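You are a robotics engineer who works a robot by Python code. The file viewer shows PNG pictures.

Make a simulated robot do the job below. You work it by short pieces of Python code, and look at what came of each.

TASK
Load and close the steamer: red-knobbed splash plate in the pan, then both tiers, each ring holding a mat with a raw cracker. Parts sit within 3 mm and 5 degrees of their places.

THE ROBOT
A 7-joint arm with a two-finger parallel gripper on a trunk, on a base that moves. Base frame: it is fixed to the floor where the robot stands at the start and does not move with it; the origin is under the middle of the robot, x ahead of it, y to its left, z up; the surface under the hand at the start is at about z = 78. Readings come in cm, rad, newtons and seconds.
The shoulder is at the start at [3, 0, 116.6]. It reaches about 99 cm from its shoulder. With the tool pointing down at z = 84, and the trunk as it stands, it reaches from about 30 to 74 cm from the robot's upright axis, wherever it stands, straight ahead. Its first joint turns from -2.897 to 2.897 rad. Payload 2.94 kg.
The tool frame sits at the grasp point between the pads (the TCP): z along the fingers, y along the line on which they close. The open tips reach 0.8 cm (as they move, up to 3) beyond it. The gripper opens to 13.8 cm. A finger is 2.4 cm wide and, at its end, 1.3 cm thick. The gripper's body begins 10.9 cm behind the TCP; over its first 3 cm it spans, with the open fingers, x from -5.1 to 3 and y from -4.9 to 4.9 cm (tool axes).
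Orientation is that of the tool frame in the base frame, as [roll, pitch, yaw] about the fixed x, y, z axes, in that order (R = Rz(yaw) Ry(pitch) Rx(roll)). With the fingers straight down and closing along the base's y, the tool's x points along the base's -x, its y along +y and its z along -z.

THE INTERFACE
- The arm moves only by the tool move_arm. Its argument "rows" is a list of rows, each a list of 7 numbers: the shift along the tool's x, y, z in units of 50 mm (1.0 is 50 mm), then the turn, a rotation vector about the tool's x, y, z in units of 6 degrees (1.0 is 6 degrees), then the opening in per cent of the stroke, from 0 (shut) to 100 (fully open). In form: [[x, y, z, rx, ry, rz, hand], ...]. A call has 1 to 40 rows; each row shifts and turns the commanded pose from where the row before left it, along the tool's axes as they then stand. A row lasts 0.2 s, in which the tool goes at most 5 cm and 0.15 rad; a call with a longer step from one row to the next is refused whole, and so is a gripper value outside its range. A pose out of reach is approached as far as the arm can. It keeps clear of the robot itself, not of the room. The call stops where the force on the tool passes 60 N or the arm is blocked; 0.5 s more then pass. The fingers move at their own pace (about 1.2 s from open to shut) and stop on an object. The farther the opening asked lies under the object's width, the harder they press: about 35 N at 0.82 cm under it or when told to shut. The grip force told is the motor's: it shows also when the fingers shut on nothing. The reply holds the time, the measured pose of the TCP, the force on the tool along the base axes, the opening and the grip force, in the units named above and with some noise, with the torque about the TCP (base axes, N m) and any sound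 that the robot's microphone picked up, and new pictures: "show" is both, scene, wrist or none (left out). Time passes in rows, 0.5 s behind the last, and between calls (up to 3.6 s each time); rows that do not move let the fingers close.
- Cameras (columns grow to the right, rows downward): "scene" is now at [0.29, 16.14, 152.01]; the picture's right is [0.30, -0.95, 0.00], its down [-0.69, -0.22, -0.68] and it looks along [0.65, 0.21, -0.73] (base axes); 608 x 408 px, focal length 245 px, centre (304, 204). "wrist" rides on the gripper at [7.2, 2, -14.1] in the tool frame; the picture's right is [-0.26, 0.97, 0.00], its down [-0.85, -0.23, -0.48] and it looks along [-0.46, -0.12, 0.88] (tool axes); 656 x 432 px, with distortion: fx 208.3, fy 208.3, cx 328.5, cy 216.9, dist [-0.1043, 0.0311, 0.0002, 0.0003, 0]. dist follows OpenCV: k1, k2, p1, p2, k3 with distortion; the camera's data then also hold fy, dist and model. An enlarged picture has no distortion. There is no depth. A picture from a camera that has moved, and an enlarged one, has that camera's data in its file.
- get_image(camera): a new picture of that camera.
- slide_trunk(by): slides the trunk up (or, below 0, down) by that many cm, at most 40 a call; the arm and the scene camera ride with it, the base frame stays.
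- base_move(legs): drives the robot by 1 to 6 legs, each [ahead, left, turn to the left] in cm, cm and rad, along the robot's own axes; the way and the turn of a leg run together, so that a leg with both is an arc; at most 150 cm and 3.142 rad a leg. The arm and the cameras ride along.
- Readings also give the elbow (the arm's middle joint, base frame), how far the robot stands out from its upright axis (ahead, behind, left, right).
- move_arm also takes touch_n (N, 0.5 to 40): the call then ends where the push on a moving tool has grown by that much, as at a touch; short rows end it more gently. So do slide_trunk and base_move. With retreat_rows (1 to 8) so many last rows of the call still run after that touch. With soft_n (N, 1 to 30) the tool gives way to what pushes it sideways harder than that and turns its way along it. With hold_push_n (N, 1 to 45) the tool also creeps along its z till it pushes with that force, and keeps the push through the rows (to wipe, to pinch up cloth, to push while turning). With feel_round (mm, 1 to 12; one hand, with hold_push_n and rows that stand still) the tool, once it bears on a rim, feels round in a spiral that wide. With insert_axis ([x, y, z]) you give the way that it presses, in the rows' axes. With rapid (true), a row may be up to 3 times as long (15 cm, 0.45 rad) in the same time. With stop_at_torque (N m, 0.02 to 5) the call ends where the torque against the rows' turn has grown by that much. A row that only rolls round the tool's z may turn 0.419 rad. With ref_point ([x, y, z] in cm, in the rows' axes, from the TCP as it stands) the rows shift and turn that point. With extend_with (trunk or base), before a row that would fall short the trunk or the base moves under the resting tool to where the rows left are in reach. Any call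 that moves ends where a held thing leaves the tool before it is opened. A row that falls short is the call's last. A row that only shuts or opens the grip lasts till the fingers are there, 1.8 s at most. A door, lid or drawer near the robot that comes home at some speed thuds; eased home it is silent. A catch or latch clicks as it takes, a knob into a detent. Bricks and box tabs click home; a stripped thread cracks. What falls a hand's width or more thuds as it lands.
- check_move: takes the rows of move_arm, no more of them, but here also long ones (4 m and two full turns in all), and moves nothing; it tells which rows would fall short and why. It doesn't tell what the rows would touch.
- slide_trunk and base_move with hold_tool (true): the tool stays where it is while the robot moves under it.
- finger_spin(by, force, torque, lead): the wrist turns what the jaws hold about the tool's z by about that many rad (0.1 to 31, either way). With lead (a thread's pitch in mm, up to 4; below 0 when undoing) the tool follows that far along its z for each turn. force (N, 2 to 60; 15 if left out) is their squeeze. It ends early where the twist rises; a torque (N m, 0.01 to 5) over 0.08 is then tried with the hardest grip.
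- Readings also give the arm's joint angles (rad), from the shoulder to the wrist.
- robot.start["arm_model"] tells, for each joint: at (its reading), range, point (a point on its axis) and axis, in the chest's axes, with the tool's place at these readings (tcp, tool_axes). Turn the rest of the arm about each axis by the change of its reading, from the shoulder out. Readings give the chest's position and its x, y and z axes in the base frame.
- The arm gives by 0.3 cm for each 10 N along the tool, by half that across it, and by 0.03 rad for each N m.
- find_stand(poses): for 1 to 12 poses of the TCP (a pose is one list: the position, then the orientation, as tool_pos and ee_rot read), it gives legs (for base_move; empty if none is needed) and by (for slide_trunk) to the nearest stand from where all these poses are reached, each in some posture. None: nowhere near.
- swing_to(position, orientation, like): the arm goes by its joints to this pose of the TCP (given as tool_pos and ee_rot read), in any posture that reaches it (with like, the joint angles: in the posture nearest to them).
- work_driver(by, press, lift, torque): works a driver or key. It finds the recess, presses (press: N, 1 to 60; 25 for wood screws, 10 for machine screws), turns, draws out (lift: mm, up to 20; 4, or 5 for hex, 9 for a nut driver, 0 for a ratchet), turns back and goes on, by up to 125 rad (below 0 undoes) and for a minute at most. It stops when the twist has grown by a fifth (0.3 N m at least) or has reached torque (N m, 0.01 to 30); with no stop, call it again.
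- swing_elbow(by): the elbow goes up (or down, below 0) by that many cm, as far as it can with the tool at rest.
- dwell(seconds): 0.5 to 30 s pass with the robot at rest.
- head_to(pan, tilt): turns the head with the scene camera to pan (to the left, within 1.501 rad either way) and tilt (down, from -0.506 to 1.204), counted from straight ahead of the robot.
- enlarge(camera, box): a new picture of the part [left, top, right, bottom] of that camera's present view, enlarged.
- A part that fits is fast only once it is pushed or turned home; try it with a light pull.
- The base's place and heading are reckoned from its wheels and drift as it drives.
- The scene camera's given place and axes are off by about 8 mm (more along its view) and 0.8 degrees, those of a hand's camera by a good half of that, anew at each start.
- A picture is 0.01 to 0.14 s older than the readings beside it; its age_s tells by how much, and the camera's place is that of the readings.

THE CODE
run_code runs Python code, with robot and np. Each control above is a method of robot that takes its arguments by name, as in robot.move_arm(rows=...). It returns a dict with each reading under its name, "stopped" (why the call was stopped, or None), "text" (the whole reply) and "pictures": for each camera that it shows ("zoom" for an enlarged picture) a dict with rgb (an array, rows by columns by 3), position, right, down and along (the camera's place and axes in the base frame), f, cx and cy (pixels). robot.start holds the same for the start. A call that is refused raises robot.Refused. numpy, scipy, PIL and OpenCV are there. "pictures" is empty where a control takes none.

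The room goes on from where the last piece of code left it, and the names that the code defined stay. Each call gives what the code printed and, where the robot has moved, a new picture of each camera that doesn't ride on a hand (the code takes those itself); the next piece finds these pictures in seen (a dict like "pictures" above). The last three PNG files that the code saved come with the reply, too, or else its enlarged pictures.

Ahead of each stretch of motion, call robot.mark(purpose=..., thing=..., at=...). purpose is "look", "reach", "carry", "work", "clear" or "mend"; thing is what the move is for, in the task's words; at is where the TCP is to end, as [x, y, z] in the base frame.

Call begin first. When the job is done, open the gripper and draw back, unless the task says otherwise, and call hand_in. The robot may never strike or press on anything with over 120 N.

Request:
begin()

```text
The code runs in /workdir/runs/start0.
time: 0.0
tool_pos: [35.04, -5.31, 106.48]
ee_rot: [-3.141, 0.0, -3.141]
wrist_force: [-0.2, -0.5, -0.2]
torque: [0.02, -0.03, 0.03]
width: 13.78
grasp_force: 0.0
joint angles: [-0.016, -0.017, -0.178, 2.255, -0.003, 0.904, -0.161]
elbow: [5.74, -0.32, 153.04]
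trunk travel left (down, up): [-38.7, 6.7]
robot x, y, heading: [0.14, -0.12, 0.0]
stands out: [40.1, 28.3, 28.3, 28.3]
chest position: [-0.05, 0.12, 116.61]
chest axes: [[1.0, 0.0, 0.0], [0.0, 1.0, 0.0], [0.0, 0.0, 1.0]]
head pan, tilt: [0.309, 0.817]
at 0 s; pictures: scene
```

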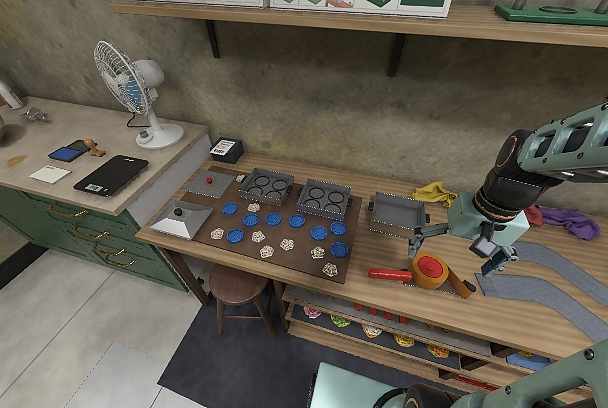

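```python
import json
from PIL import Image
print(robot.start.keys())
for k,v in robot.start.items():
    if k not in('pictures',): print(k, v)
p=robot.start['pictures']['scene']
print({k:v for k,v in p.items() if k!='rgb'})
z=robot.enlarge(camera='scene',box=[140,150,300,260])
z2=robot.enlarge(camera='scene',box=[280,170,440,280])
z3=robot.enlarge(camera='scene',box=[190,190,360,300])
print({k:(v if k!='rgb' else v.shape) for k,v in z['pictures']['zoom'].items()})
```

```text
dict_keys(['stopped', 'text', 'time', 'tool_pos', 'ee_rot', 'wrist_force', 'torque', 'width', 'grasp_force', 'joint angles', 'elbow', 'trunk travel left (down, up)', 'robot x, y, heading', 'stands out', 'chest position', 'chest axes', 'head pan, tilt', 'pictures', 'arm_model'])
stopped None
text time: 0.0
tool_pos: [35.04, -5.31, 106.48]
ee_rot: [-3.141, 0.0, -3.141]
wrist_force: [-0.2, -0.5, -0.2]
torque: [0.02, -0.03, 0.03]
width: 13.78
grasp_force: 0.0
joint angles: [-0.016, -0.017, -0.178, 2.255, -0.003, 0.904, -0.161]
elbow: [5.74, -0.32, 153.04]
trunk travel left (down, up): [-38.7, 6.7]
robot x, y, heading: [0.14, -0.12, 0.0]
stands out: [40.1, 28.3, 28.3, 28.3]
chest position: [-0.05, 0.12, 116.61]
chest axes: [[1.0, 0.0, 0.0], [0.0, 1.0, 0.0], [0.0, 0.0, 1.0]]
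head pan, tilt: [0.309, 0.817]
time 0.0
tool_pos [35.04, -5.31, 106.48]
ee_rot [-3.141, 0.0, -3.141]
wrist_force [-0.2, -0.5, -0.2]
torque [0.02, -0.03, 0.03]
width 13.78
grasp_force 0.0
joint angles [-0.016, -0.017, -0.178, 2.255, -0.003, 0.904, -0.161]
elbow [5.74, -0.32, 153.04]
trunk travel left (down, up) [-38.7, 6.7]
robot x, y, heading [0.14, -0.12, 0.0]
stands out [40.1, 28.3, 28.3, 28.3]
chest position [-0.05, 0.12, 116.61]
chest axes [[1.0, 0.0, 0.0], [0.0, 1.0, 0.0], [0.0, 0.0, 1.0]]
head pan, tilt [0.309, 0.817]
arm_model {'at': [-0.01501, -0.01676, -0.17837, 2.25462, -0.00384, 0.90356, -0.16092], 'range': [[-2.86234, 2.86234], [-1.46608, 2.05949], [-2.56563, 2.56563], [0.03491, 2.56563], [-2.86234, 2.86234], [-2.00713, 2.00713], [-3.00197, 3.00197]], 'point': [[3.0, 0.0, -14.0], [3.0, 0.0, 0.0], [2.82, 0.0, 10.8], [5.77, -0.57, 36.05], [16.54, -2.33, 31.81], [35.0, -5.32, 17.08], [35.0, -5.32, 10.08]], 'axis': [[0.0, 0.0, -1.0], [-0.015, 0.9999, 0.0], [-0.0168, -0.0003, 0.9999], [0.1626, 0.9867, 0.003], [0.7754, -0.1259, -0.6188], [0.1603, 0.9871, 0.0], [0.0001, 0.0, -1.0]], 'slides': [False, False, False, False, False, False, False], 'tcp': [35.0, -5.32, -10.12], 'tool_axes': [[-1.0, 0.0001, -0.0001], [0.0001, 1.0, 0.0], [0.0001, 0.0, -1.0]]}
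{'position': array([  0.29,  16.14, 152.01]), 'right': array([ 0.3043, -0.9526,  0.    ]), 'down': array([-0.6947, -0.2219, -0.6842]), 'along': array([ 0.6517,  0.2082, -0.7293]), 'f': 245.1, 'cx': 304.0, 'cy': 204.0, 'age_s': 0.04}
{'position': array([  0.29,  16.14, 152.01]), 'right': array([ 0.3043, -0.9526,  0.    ]), 'down': array([-0.6947, -0.2219, -0.6842]), 'along': array([ 0.6517,  0.2082, -0.7293]), 'f': 909.3, 'cx': 615.6, 'cy': 200.3, 'age_s': 0.04, 'rgb': (408, 608, 3)}
at 0 s; pictures: 002_zoom.png, 003_zoom.png, 004_zoom.png
```

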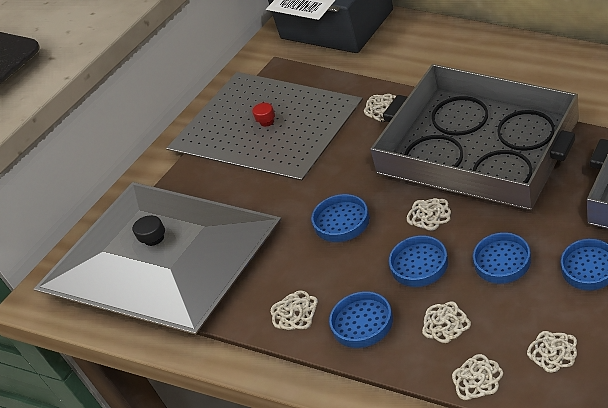

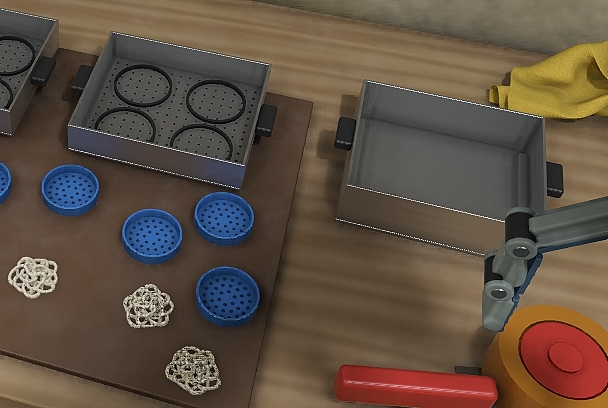

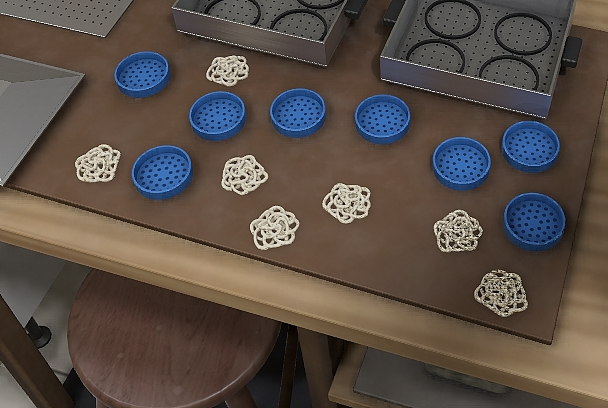

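```python
z=robot.enlarge(camera='scene',box=[260,0,460,60])
z2=robot.enlarge(camera='scene',box=[355,180,455,247])
z3=robot.enlarge(camera='scene',box=[225,155,305,215])
```

```text
at 0 s; pictures: 005_zoom.png, 006_zoom.png, 007_zoom.png
```

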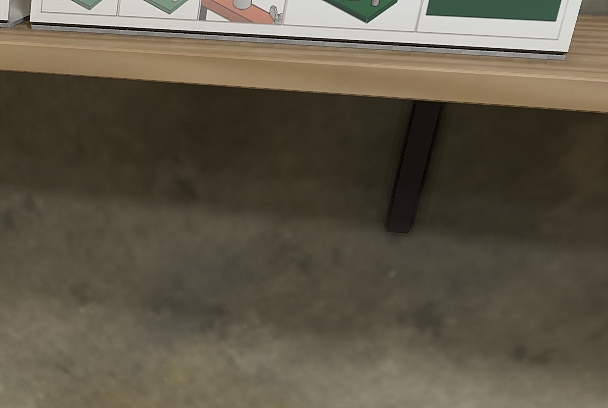

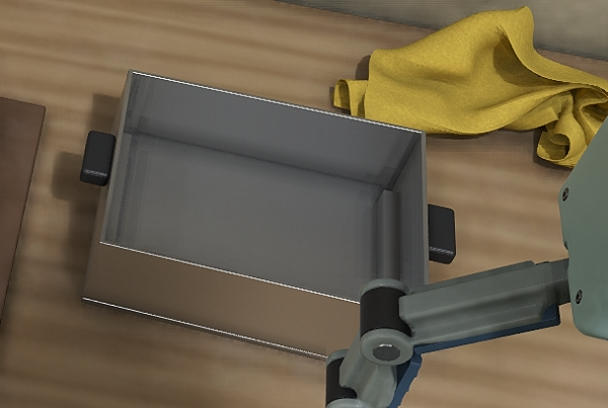

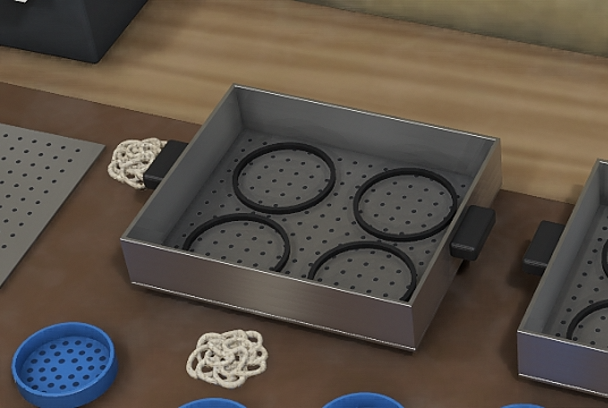

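```python
import cv2
from scipy.spatial.transform import Rotation as Rot
np.set_printoptions(precision=2,suppress=True,linewidth=150)
def ray(p,u,v):
    if 'dist' in p and p.get('dist') is not None:
        K=np.array([[p['f'],0,p['cx']],[0,p.get('fy',p['f']),p['cy']],[0,0,1]])
        xy=cv2.undistortPointsIter(np.array([[[u,v]]],float),K,np.array(p['dist'],float),None,None,(cv2.TERM_CRITERIA_COUNT|cv2.TERM_CRITERIA_EPS,50,1e-9))[0,0]
        x,y=xy
    else:
        x=(u-p['cx'])/p['f'];y=(v-p['cy'])/p['f']
    return np.array(p['along'])+x*np.array(p['right'])+y*np.array(p['down'])
def hit(p,u,v,z):
    d=ray(p,u,v);o=np.array(p['position']);return o+d*(z-o[2])/d[2]
def proj(p,P):
    d=np.array(P,float)-np.array(p['position'])
    c=np.stack([d@np.array(p['right']),d@np.array(p['down']),d@np.array(p['along'])],-1)
    x=c[...,0]/c[...,2];y=c[...,1]/c[...,2]
    if p.get('dist') is not None:
        k1,k2,p1,p2,k3=p['dist'];r2=x*x+y*y;s=1+k1*r2+k2*r2*r2+k3*r2**3
        x,y=x*s+2*p1*x*y+p2*(r2+2*x*x),y*s+p1*(r2+2*y*y)+2*p2*x*y
    return np.stack([p['cx']+p['f']*x,p['cy']+p.get('fy',p['f'])*y],-1)
Z1=robot.enlarge(camera='scene',box=[140,150,300,260])['pictures']['zoom']
Z2=robot.enlarge(camera='scene',box=[280,170,440,280])['pictures']['zoom']
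Z3=robot.enlarge(camera='scene',box=[190,190,360,300])['pictures']['zoom']
for n,pp,u,v,zz in [('plate c1',Z1,238,72,79),('plate c2',Z1,361,97,79),('plate c3',Z1,302,178,79),('plate c4',Z1,167,149,79),('knob',Z1,263,109,82),
 ('lid1',Z1,134,183,80),('lid2',Z1,281,217,80),('lid3',Z1,197,332,80),('lid4',Z1,35,290,80),('lidknob',Z1,148,226,85),
 ('A bot',Z1,376,175,79),('A bot2',Z1,533,209,79),('A top1',Z1,372,148,84),('A top2',Z1,529,186,84),('A top3',Z1,578,93,84),('A top4',Z1,433,66,84),
 ('B bot',Z2,69,153,79),('B bot2',Z2,240,190,79),('B t1',Z2,68,125,84),('B t2',Z2,245,166,84),('B t3',Z2,271,64,84),('B t4',Z2,111,32,84),
 ('pan bot',Z2,335,220,78),('pan t1',Z2,347,184,86),('pan t3',Z2,544,117,86),('pan t4',Z2,366,81,86),
 ('board',Z3,552,342,79),('board2',Z2,313,101,79),('board3',Z1,274,57,79),
 ('m1',Z3,142,72,80),('m2',Z3,217,113,80),('m3',Z3,298,110,80),('m4',Z3,383,116,80),('m5',Z3,461,161,80),('m6',Z3,531,144,80),('m7',Z3,534,218,80),('m8',Z3,162,170,80),
 ('m6l',Z3,502,141,80),('m6r',Z3,560,147,80),
 ('c1',Z1,383,106,79.5),('c2',Z3,227,70,79.5),('c3',Z3,98,163,79.5),('c4',Z3,244,175,79.5),('c5',Z3,274,227,79.5),('c6',Z3,347,203,79.5),('c7',Z3,458,232,79.5),('c8',Z3,501,292,79.5),('c8l',Z3,475,289,79.5),('c8r',Z3,528,295,79.5)]:
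    print(n,hit(pp,u,v,zz))
```

```text
plate c1 [72.21 89.42 79.  ]
plate c2 [72.61 72.18 79.  ]
plate c3 [58.06 71.7  79.  ]
plate c4 [57.45 89.15 79.  ]
knob [64.24 79.71 82.  ]
lid1 [50.93 88.22 80.  ]
lid2 [51.44 69.98 80.  ]
lid3 [36.02 69.56 80.  ]
lid4 [35.43 87.95 80.  ]
lidknob [42.86 78.06 85.  ]
A bot [61.02 63.98 79.  ]
A bot2 [61.55 45.17 79.  ]
A top1 [60.43 63.08 84.  ]
A top2 [60.26 44.76 84.  ]
A top3 [75.91 44.85 84.  ]
A top4 [75.33 62.93 84.  ]
B bot [60.88 38.57 79.  ]
B bot2 [61.43 20.09 79.  ]
B t1 [60.33 38.37 84.  ]
B t2 [60.39 19.96 84.  ]
B t3 [75.78 20.16 84.  ]
B t4 [75.53 38.42 84.  ]
pan bot [61.34 10.15 78.  ]
pan t1 [59.34 10.28 86.  ]
pan t3 [74.16 -7.49 86.  ]
pan t4 [73.99 10.13 86.  ]
board [36.84 14.56 79.  ]
board2 [76.69 14.84 79.  ]
board3 [76.28 86.75 79.  ]
m1 [53.56 64.09 80.  ]
m2 [50.75 53.54 80.  ]
m3 [53.75 45.5  80.  ]
m4 [55.73 36.6  80.  ]
m5 [52.56 27.17 80.  ]
m6 [56.85 20.87 80.  ]
m7 [48.17 18.7  80.  ]
m8 [42.34 55.5  80.  ]
m6l [56.32 23.81 80.  ]
m6r [57.37 17.95 80.  ]
c1 [71.43 68.44 79.5 ]
c2 [57.09 55.51 79.5 ]
c3 [41.43 62.41 79.5 ]
c4 [44.6 47.6 79.5]
c5 [39.92 42.27 79.5 ]
c6 [44.62 36.55 79.5 ]
c7 [44.76 25.3  79.5 ]
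c8 [39.88 19.91 79.5 ]
c8l [39.46 22.23 79.5 ]
c8r [40.34 17.52 79.5 ]
at 0 s; pictures: 008_zoom.png, 009_zoom.png, 010_zoom.png
```

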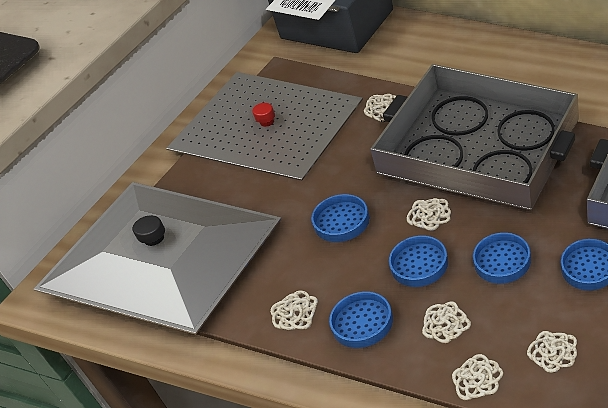

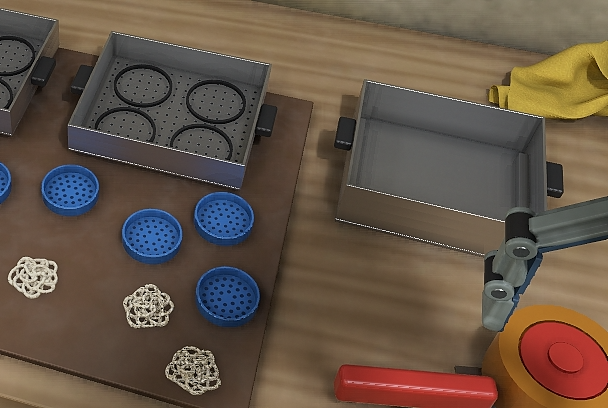

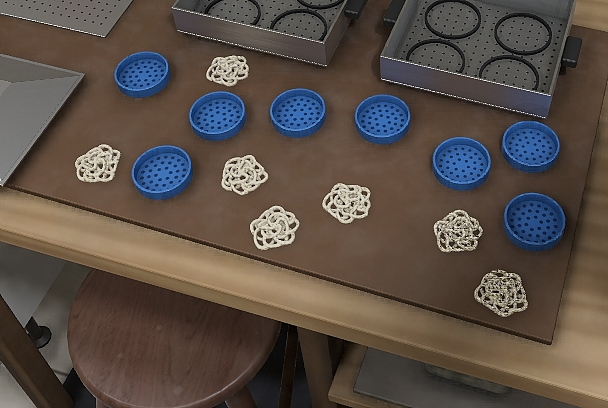

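```python
w=robot.get_image(camera='wrist')
W0=w['pictures']['wrist']
print({k:(v if k!='rgb' else v.shape) for k,v in W0.items()})
Image.fromarray(W0['rgb']).resize((1312,864),Image.LANCZOS).save('w0.png')
za=robot.enlarge(camera='scene',box=[295,220,365,285])['pictures']['zoom']
Image.fromarray(za['rgb']).resize((1216,816),Image.LANCZOS).save('za.png')
zb=robot.enlarge(camera='scene',box=[230,215,300,265])['pictures']['zoom']
Image.fromarray(zb['rgb']).resize((1216,816),Image.LANCZOS).save('zb.png')
```

```text
{'position': array([ 27.86,  -3.49, 120.6 ]), 'right': array([0.26, 0.97, 0.  ]), 'down': array([ 0.85, -0.23,  0.48]), 'along': array([ 0.46, -0.12, -0.88]), 'f': 208.3, 'cx': 328.5, 'cy': 216.9, 'fy': 208.3, 'dist': array([-0.1 ,  0.03,  0.  ,  0.  ,  0.  ]), 'model': 'radial', 'age_s': 0.051, 'rgb': (432, 656, 3)}
at 0 s; pictures: w0.png, za.png, zb.png
```

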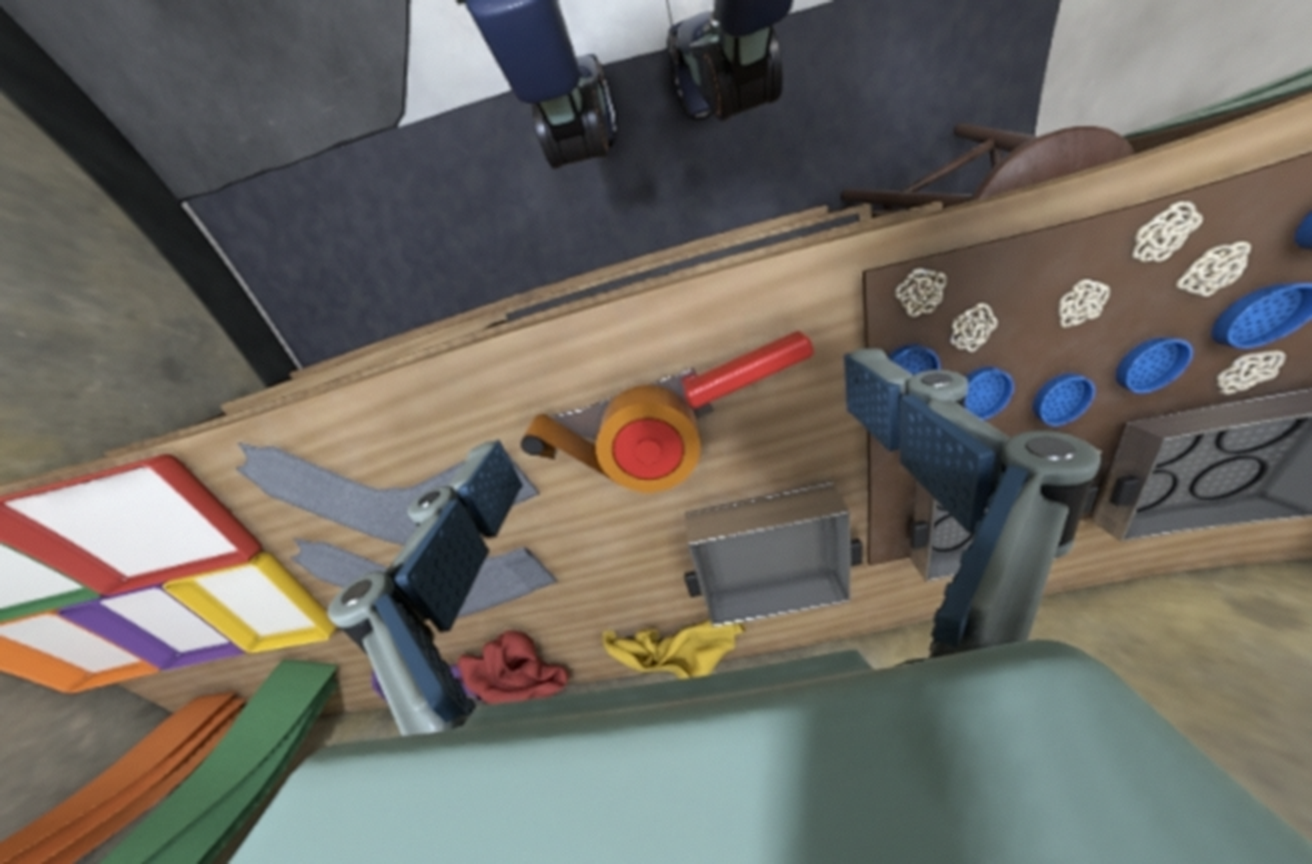

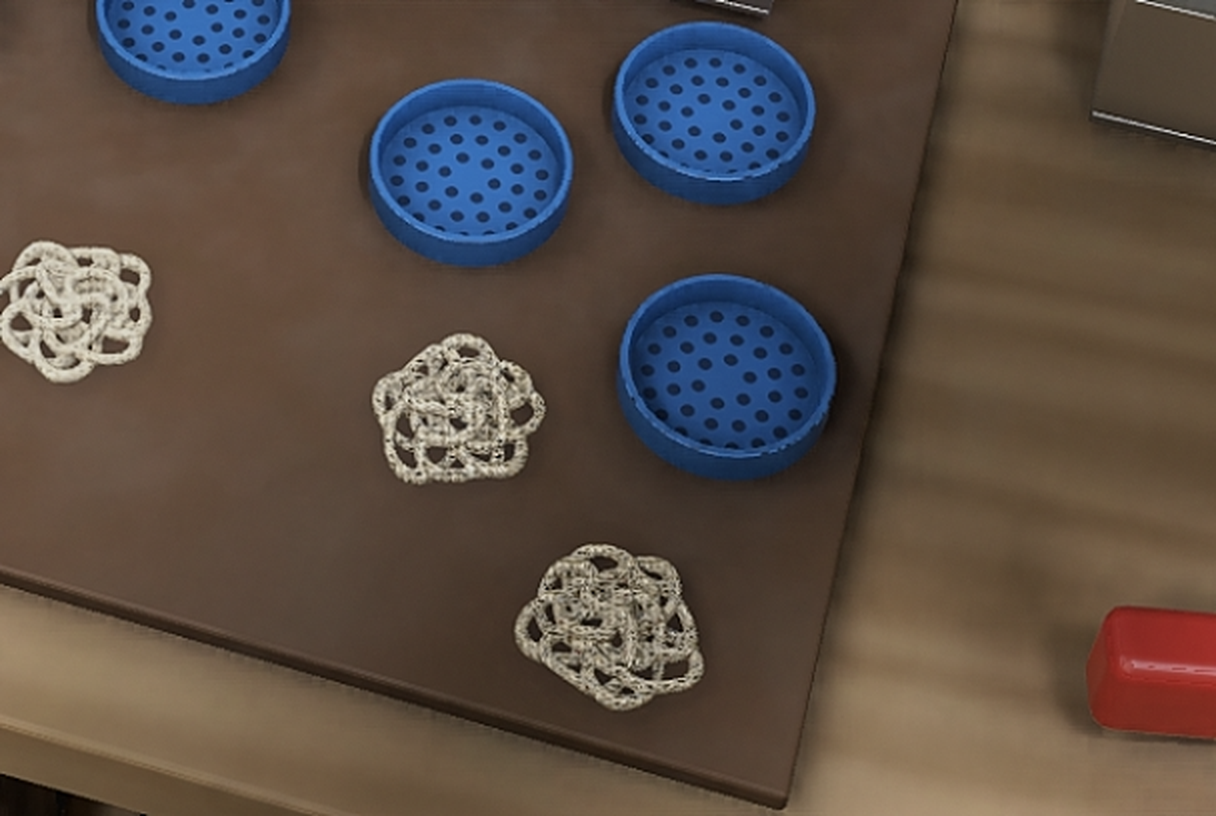

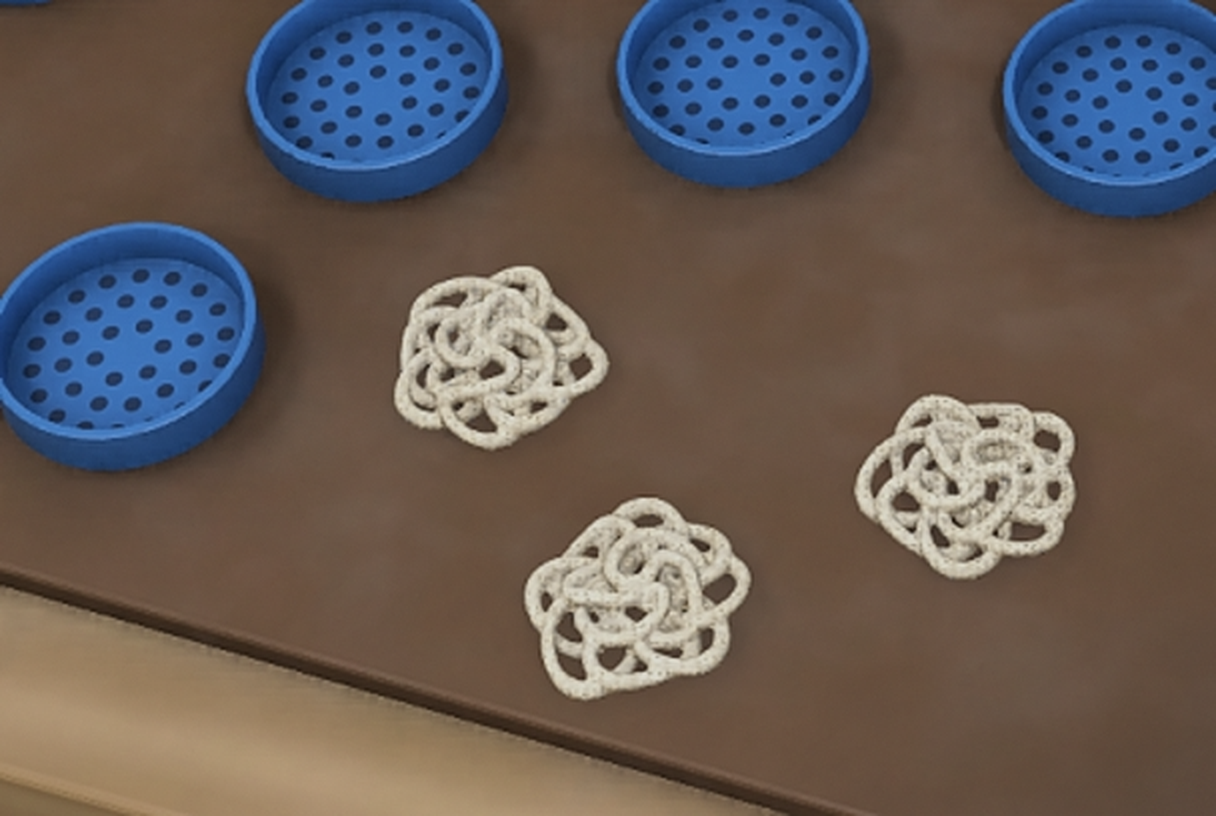

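```python
S0=robot.start['pictures']['scene']
zu=robot.enlarge(camera='scene',box=[150,230,400,400])['pictures']['zoom']
Image.fromarray(zu['rgb']).resize((1216,816),Image.LANCZOS).save('zu.png')
wp=robot.enlarge(camera='wrist',box=[330,230,440,320])['pictures']['zoom']
Image.fromarray(wp['rgb']).resize((1312,864),Image.LANCZOS).save('wp.png')
wu=robot.enlarge(camera='wrist',box=[220,0,600,160])['pictures']['zoom']
Image.fromarray(wu['rgb']).resize((1312,864),Image.LANCZOS).save('wu.png')
print({k:(v if k!='rgb' else v.shape) for k,v in wp.items()})
```

```text
{'position': array([ 27.86,  -3.49, 120.6 ]), 'right': array([0.26, 0.97, 0.  ]), 'down': array([ 0.85, -0.23,  0.48]), 'along': array([ 0.46, -0.12, -0.88]), 'f': 954.7, 'cx': 55.6, 'cy': -60.3, 'age_s': 0.051, 'rgb': (437, 656, 3)}
at 0 s; pictures: zu.png, wp.png, wu.png
```

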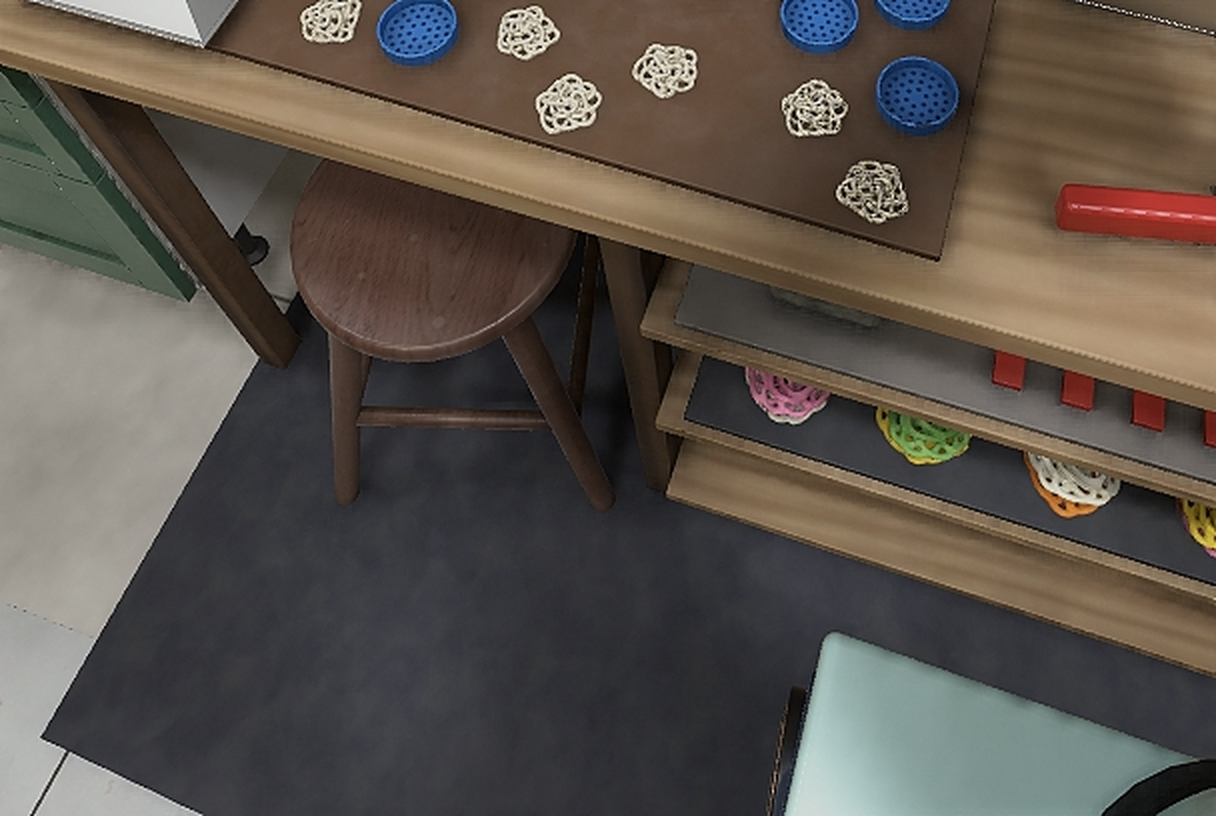

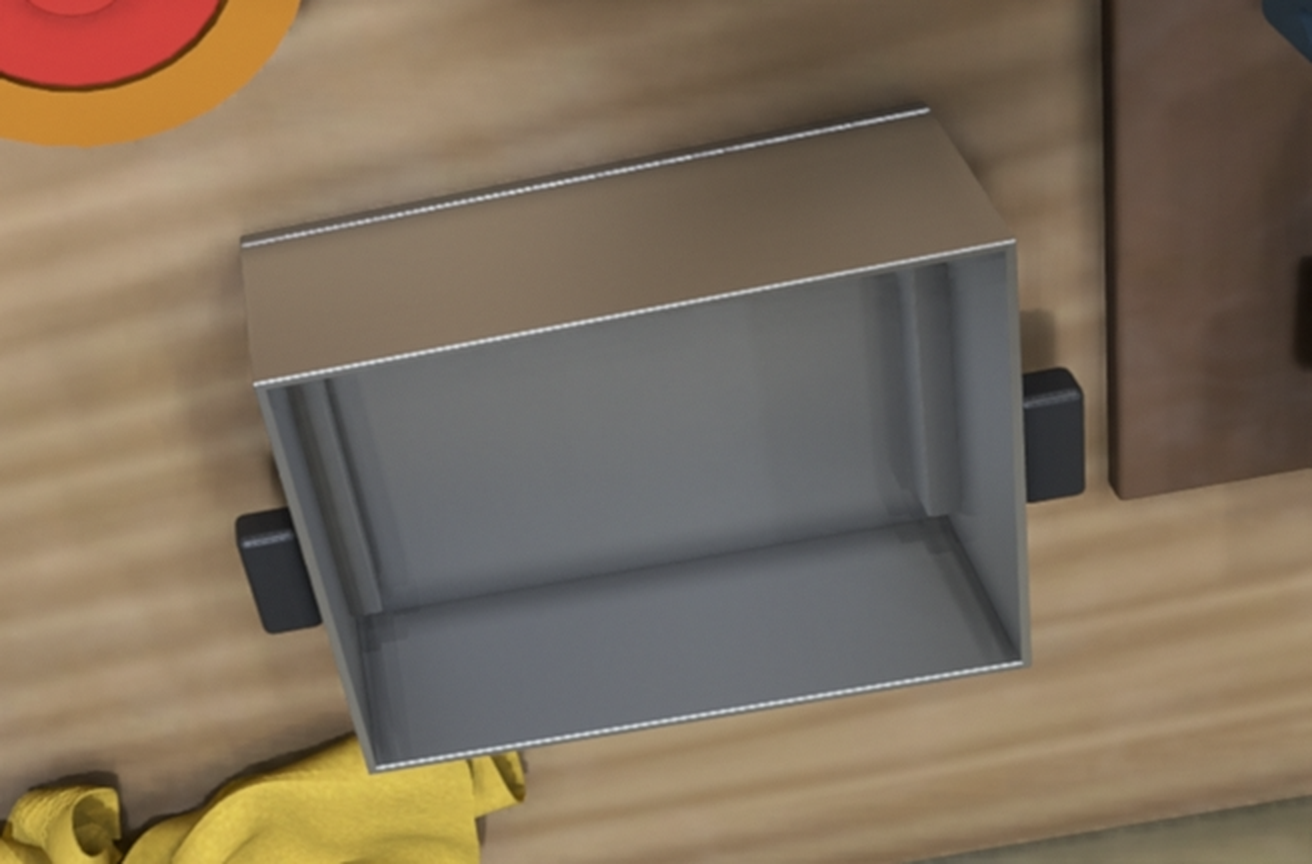

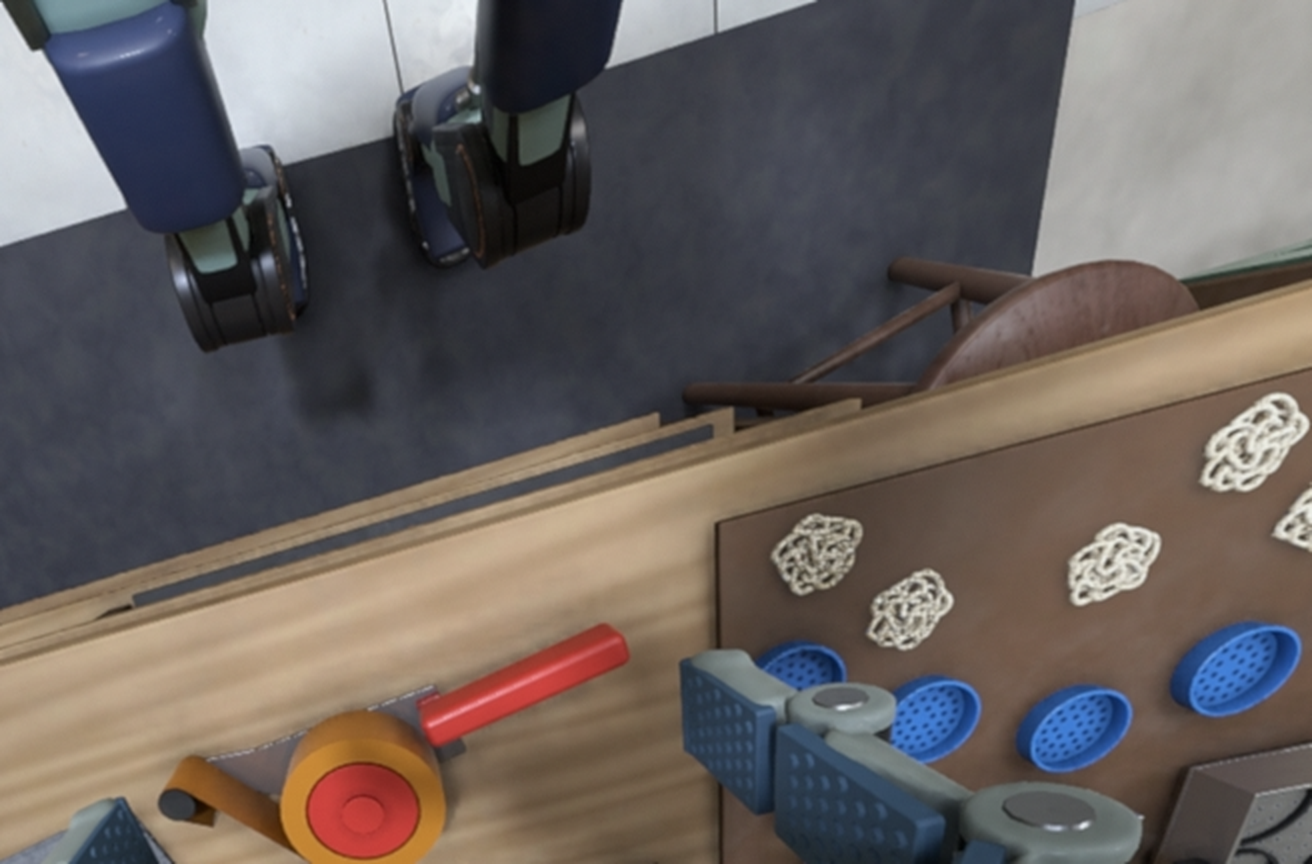

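```python
def tri(obs):
    A=np.zeros((3,3));b=np.zeros(3)
    for p,u,v in obs:
        d=ray(p,u,v);d/=np.linalg.norm(d);M=np.eye(3)-np.outer(d,d);A+=M;b+=M@np.array(p['position'])
    X=np.linalg.solve(A,b)
    res=[np.linalg.norm(np.cross(X-np.array(p['position']),ray(p,u,v)/np.linalg.norm(ray(p,u,v)))) for p,u,v in obs]
    return X,np.round(res,2)
print(wu['rgb'].shape)
print('stool legs',hit(zu,346/2,500/2,0),hit(zu,603/2,505/2,0), hit(wu,895/2,268/2*wu['rgb'].shape[0]/432,0),hit(wu,688/2,393/2*wu['rgb'].shape[0]/432,0))
for zz in (45,50,55): print('seat front',zz,hit(zu,380/2,358/2,zz),hit(wu,1090/2,262/2*wu['rgb'].shape[0]/432,zz))
print('table edge',hit(zu,100/2,78/2,78),hit(zu,700/2,245/2,78),hit(zu,1200/2,385/2,78),hit(wu,600/2,478/2*wu['rgb'].shape[0]/432,78))
print('table leg',hit(zu,280/2,365/2,0))
s=437/864
Zp=robot.enlarge(camera='scene',box=[355,180,455,247])['pictures']['zoom']
print('pan t near-left',tri([(Zp,100,242),(wp,1016/2,240*s)]))
print('pan t far-left',tri([(Zp,129,70),(wp,1030/2,665*s)]))
print('pan t far-right',tri([(Zp,426,131),(wp,369/2,772*s)]))
print('pan b near-left',tri([(Zp,82,299),(wp,929/2,108*s)]))
print('board corner',tri([(Zp,46,107),(wp,1120/2,498*s)]))
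print('board corner near',tri([(zu,940/2,257/2),(wu,720/2,524/2*wu['rgb'].shape[0]/432)]))
for P in ([65,80.5,81.5],[68,1.3,83],[71.5,58,81],[71.4,68.4,80]):
    print(robot.find_stand(poses=[P+[np.pi,0,np.pi]])['text'])
print(robot.find_stand(poses=[P+[np.pi,0,np.pi] for P in ([65,80.5,81.5],[68,1.3,83],[71.5,58,81],[71.4,68.4,80])])['text'])
```

```text
(437, 656, 3)
stool legs [25.21 73.9   0.  ] [33.96 44.75  0.  ] [26.76 74.83  0.  ] [35.02 45.1  -0.  ]
seat front 45 [29.08 60.05 45.  ] [31.32 62.65 45.  ]
seat front 50 [27.74 57.99 50.  ] [31.09 58.28 50.  ]
seat front 55 [26.39 55.94 55.  ] [30.86 53.9  55.  ]
table edge [32.14 76.75 78.  ] [33.3  29.99 78.  ] [34.05 -2.22 78.  ] [33.46  8.52 78.  ]
table leg [36.53 90.2   0.  ]
pan t near-left (array([62.13, 10.03, 83.55]), array([0.52, 0.52]))
pan t far-left (array([77.68,  9.86, 83.65]), array([0.65, 0.65]))
pan t far-right (array([77.32, -8.84, 83.87]), array([0.57, 0.57]))
pan b near-left (array([62.36, 10.06, 77.69]), array([0.51, 0.51]))
board corner (array([77.92, 14.58, 78.46]), array([0.6, 0.6]))
board corner near (array([37.45, 14.77, 78.51]), array([0.37, 0.37]))
legs: [[0.0, 97.5, 0.0]]
by: 0.0
legs: []
by: 0.0
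legs: None
by: None
legs: None
by: None
legs: None
by: None
at 0 s; pictures: scene, 017_zoom.png
```

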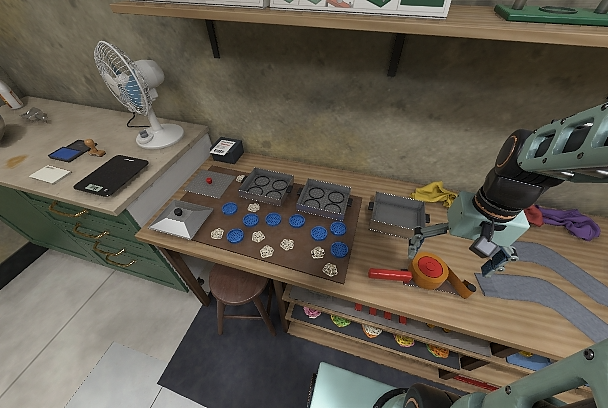

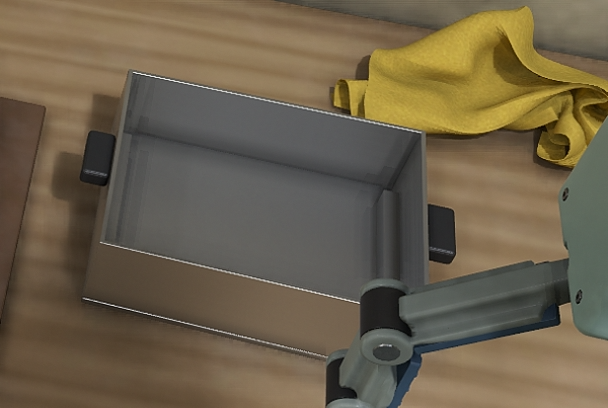

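```python
for a,b in [((641,330),(860,399)),((657,428),(733,409)),((667,495),(659,414)),((346,500),(895,268)),((603,505),(688,393))]:
    print(tri([(zu,a[0]/2,a[1]/2),(wu,b[0]/2,b[1]*s)]))
def Rof(rpy): return Rot.from_euler('xyz',rpy).as_matrix()
def Rtool(yaw=0,lean=0):
    # yaw (deg) about base z from the standard down pose; lean (deg) about closing axis, + = fingers point outward (+x)
    return Rot.from_euler('z',yaw,degrees=True).as_matrix()@Rot.from_euler('y',-lean,degrees=True).as_matrix()@np.diag([-1.,1,-1])
print(Rtool(0,15))
cur_p=np.array(robot.start['tool_pos']);cur_R=Rof(robot.start['ee_rot'])
def onerow(p0,R0,p1,R1,hand):
    d=R0.T@(np.array(p1)-p0)/5;r=Rot.from_matrix(R0.T@R1).as_rotvec()*180/np.pi/6
    return [*map(float,d),*map(float,r),float(hand)]
base=np.array([2,41,0])
for n,P,yaw,lean in [('plate',[66,80.5,81],0,0),('plate',[66,80.5,81],0,15),('pan',[69.7,.6,81],0,15),('pan',[69.7,.6,81],0,20),('pan hi',[69.7,.6,100],0,20),('ringA',[73,58,80.5],30,0),('ringB',[73,25.3,80.5],-30,0),('c1',[72.4,68.4,79.5],0,0),('c1',[72.4,68.4,79.5],0,10),('tier@pan',[62,.6,88],90,0),('tier@pan',[62,.6,96],-90,0)]:
    r=robot.check_move(rows=[onerow(cur_p,cur_R,np.array(P)-base,Rtool(yaw,lean),50)])
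    print(n,P,yaw,lean,'|',r['text'][:400].replace('\n',' ; '))
```

```text
(array([35.59, 36.81, 54.88]), array([0.56, 0.56]))
(array([35.56, 36.85, 31.62]), array([0.75, 0.75]))
(array([35.72, 37.1 ,  8.32]), array([0.57, 0.57]))
(array([26.07, 74.76, -0.84]), array([0.85, 0.85]))
(array([34.72, 45.36, -1.51]), array([0.51, 0.51]))
[[-0.97  0.    0.26]
 [ 0.    1.    0.  ]
 [-0.26  0.   -0.97]]
plate [66, 80.5, 81] 0 0 | would fall short: row 1 (row 1: the arm is stretched; short by 2.1 cm and 0.0 rad; no clear posture reaches the last pose from here; it does with the base 10.0 cm ahead and 0.0 to the left; it does with the tool turned by [0.367, -0.367, 0.0] rad about the base axes; with extend_with the robot looks for a place from which the rows are in reach)
plate [66, 80.5, 81] 0 15 | every row is in reach
pan [69.7, 0.6, 81] 0 15 | every row is in reach
pan [69.7, 0.6, 81] 0 20 | every row is in reach
pan hi [69.7, 0.6, 100] 0 20 | every row is in reach
ringA [73, 58, 80.5] 30 0 | every row is in reach
ringB [73, 25.3, 80.5] -30 0 | every row is in reach
c1 [72.4, 68.4, 79.5] 0 0 | would fall short: row 1 (row 1: the arm is stretched; short by 2.4 cm and 0.0 rad; no clear posture reaches the last pose from here; it does with the base 10.0 cm ahead and 0.0 to the left; it does with the tool turned by [0.367, -0.367, 0.0] rad about the base axes; with extend_with the robot looks for a place from which the rows are in reach)
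c1 [72.4, 68.4, 79.5] 0 10 | every row is in reach
tier@pan [62, 0.6, 88] 90 0 | every row is in reach
tier@pan [62, 0.6, 96] -90 0 | every row is in reach
at 0 s; pictures: scene
```

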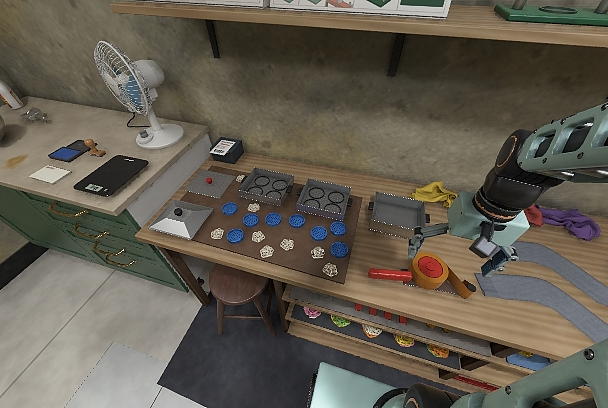

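```python
robot.mark(purpose='reach',thing='red-knobbed splash plate',at=[66,80.5,81])
r=robot.base_move(legs=[[1.7,41,0]])
print(r['text'])
last=r
```

```text
time: 4.0
tool_pos: [36.67, 35.22, 106.51]
ee_rot: [3.141, 0.0, 3.138]
wrist_force: [-0.3, -0.5, -0.7]
torque: [0.02, 0.02, -0.02]
width: 13.78
grasp_force: 0.1
joint angles: [-0.016, -0.017, -0.178, 2.255, -0.005, 0.904, -0.161]
elbow: [7.47, 40.17, 152.86]
trunk travel left (down, up): [-38.7, 6.7]
robot x, y, heading: [1.46, 40.59, -0.005]
stands out: [40.1, 28.3, 28.3, 28.3]
chest position: [1.7, 40.71, 116.68]
chest axes: [[1.0, -0.0028, -0.0002], [0.0028, 1.0, 0.0], [0.0002, 0.0, 1.0]]
head pan, tilt: [0.309, 0.817]
at 4 s; pictures: scene
```

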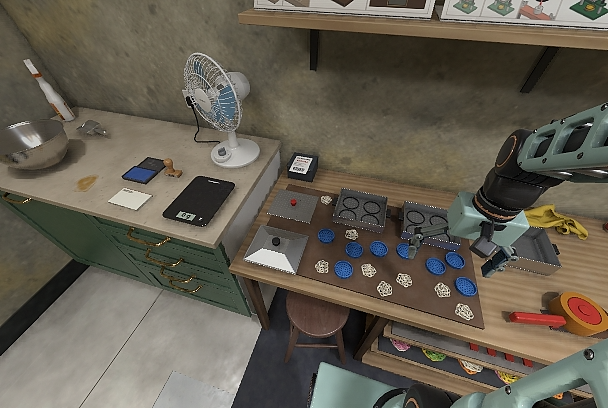

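```python
def save(p,name,k=2):
    h,w=p['rgb'].shape[:2]
    Image.fromarray(p['rgb']).resize((int(w*k),int(h*k)),Image.LANCZOS).save(name)
def zoom(cam,box,name=None,k=2):
    p=robot.enlarge(camera=cam,box=[float(b) for b in box])['pictures']['zoom']
    if name: save(p,name,k)
    return p
S1=seen['scene']
a=zoom('scene',[250,0,440,50],'a.png',1.5)
Sp=zoom('scene',[240,175,340,280],'b.png')
St=zoom('scene',[310,175,410,243],'c.png')
```

```text
at 4 s; pictures: a.png, b.png, c.png
```

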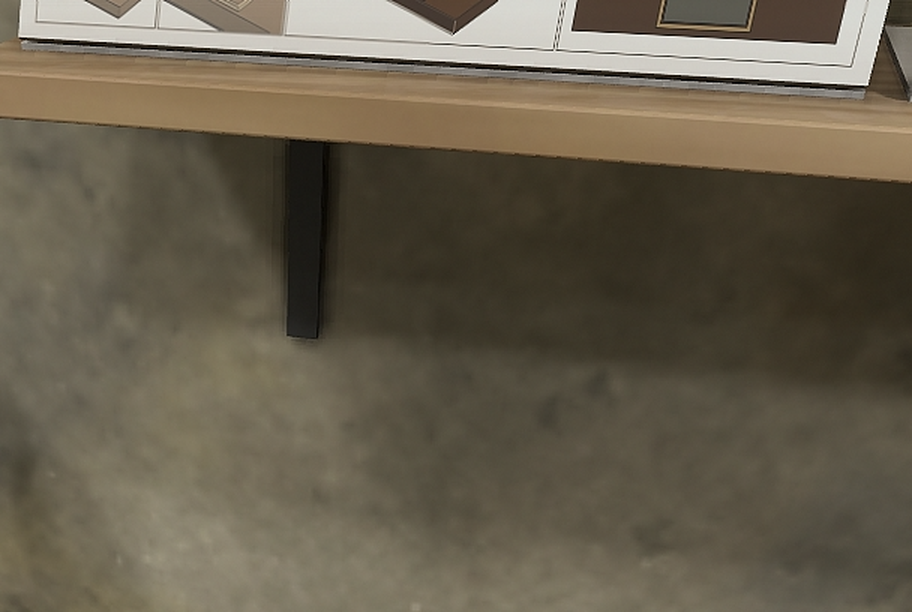

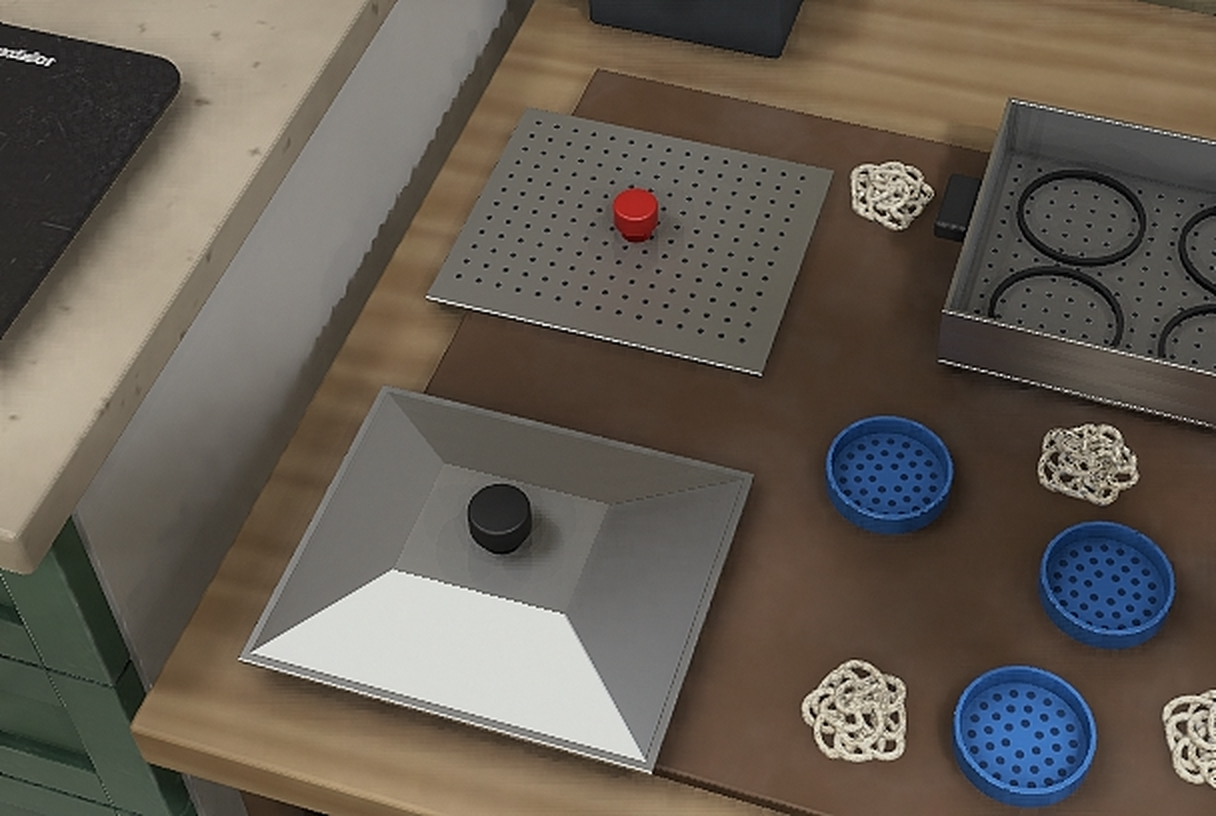

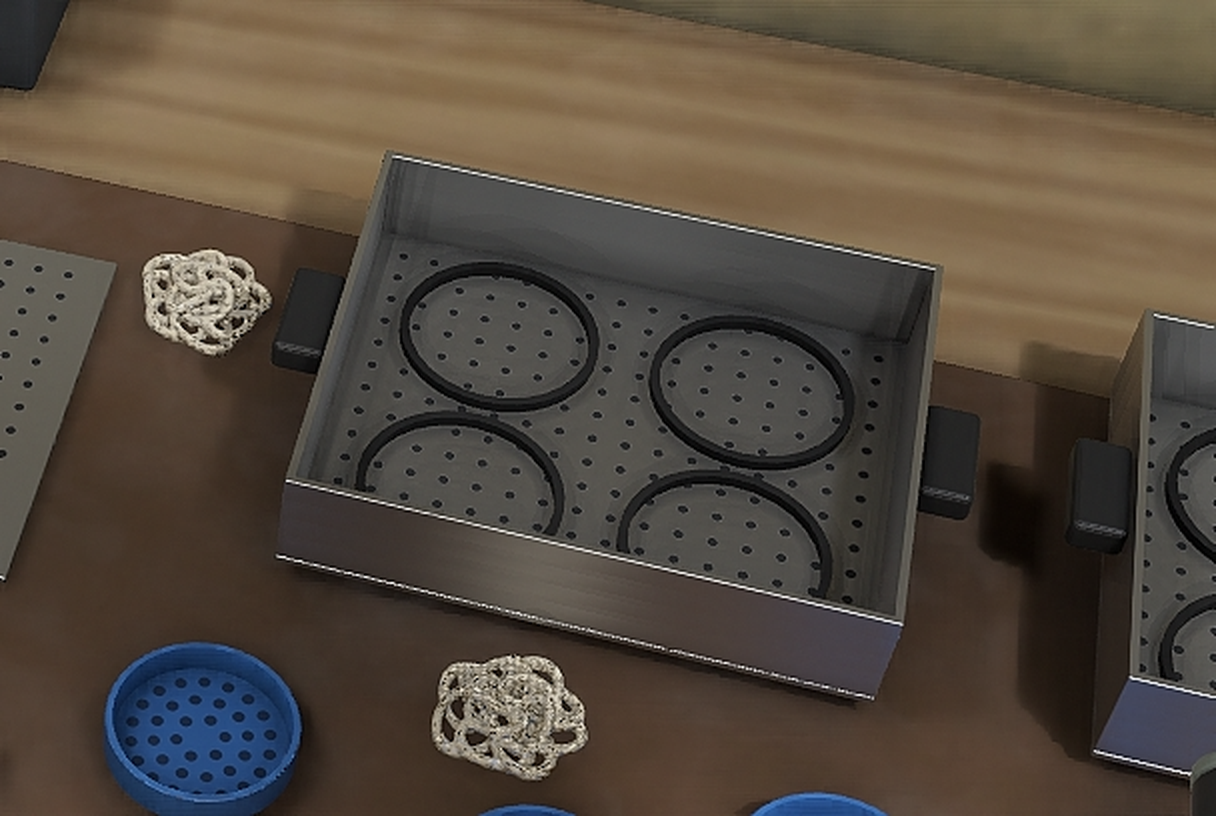

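```python
w=robot.get_image(camera='wrist');print(w.keys());print(w['text'])
W1=w['pictures']['wrist']
save(W1,'a.png')
tp=np.array(last['tool_pos']);tR=Rof(last['ee_rot'])
print('cam in tool',tR.T@(W1['position']-tp), [tR.T@W1[k] for k in('right','down','along')])
for sy in(-1,1):
    for sx in(-1,1): print(sx,sy,proj(W1,tp+tR@np.array([sx*1.2,sy*6.89,0.8])))
F1=zoom('wrist',[410,165,500,240],'b.png')
F2=zoom('wrist',[190,210,280,285],'c.png')
for F in(F1,F2):
  for sy in(-1,1):
    for sx in(-1,1): print(sx,sy,2*proj(F,tp+tR@np.array([sx*1.2,sy*6.89,0.8])))
```

```text
dict_keys(['stopped', 'text', 'taken', 'pictures'])
taken
cam in tool [  7.1    2.02 -14.14] [array([-0.26,  0.97,  0.  ]), array([-0.85, -0.23, -0.48]), array([-0.46, -0.13,  0.88])]
-1 -1 [255.52 239.17]
1 -1 [243.46 215.97]
-1 1 [414.68 201.84]
1 1 [412.25 173.53]
-1 -1 [-1602.84   852.34]
1 -1 [-1739.41   595.8 ]
-1 1 [160.28 438.94]
1 1 [136.07 123.31]
-1 -1 [915.66 329.69]
1 -1 [777.02  69.25]
-1 1 [2705.65  -90.01]
1 1 [2681.07 -410.45]
at 4 s; pictures: a.png, b.png, c.png
```

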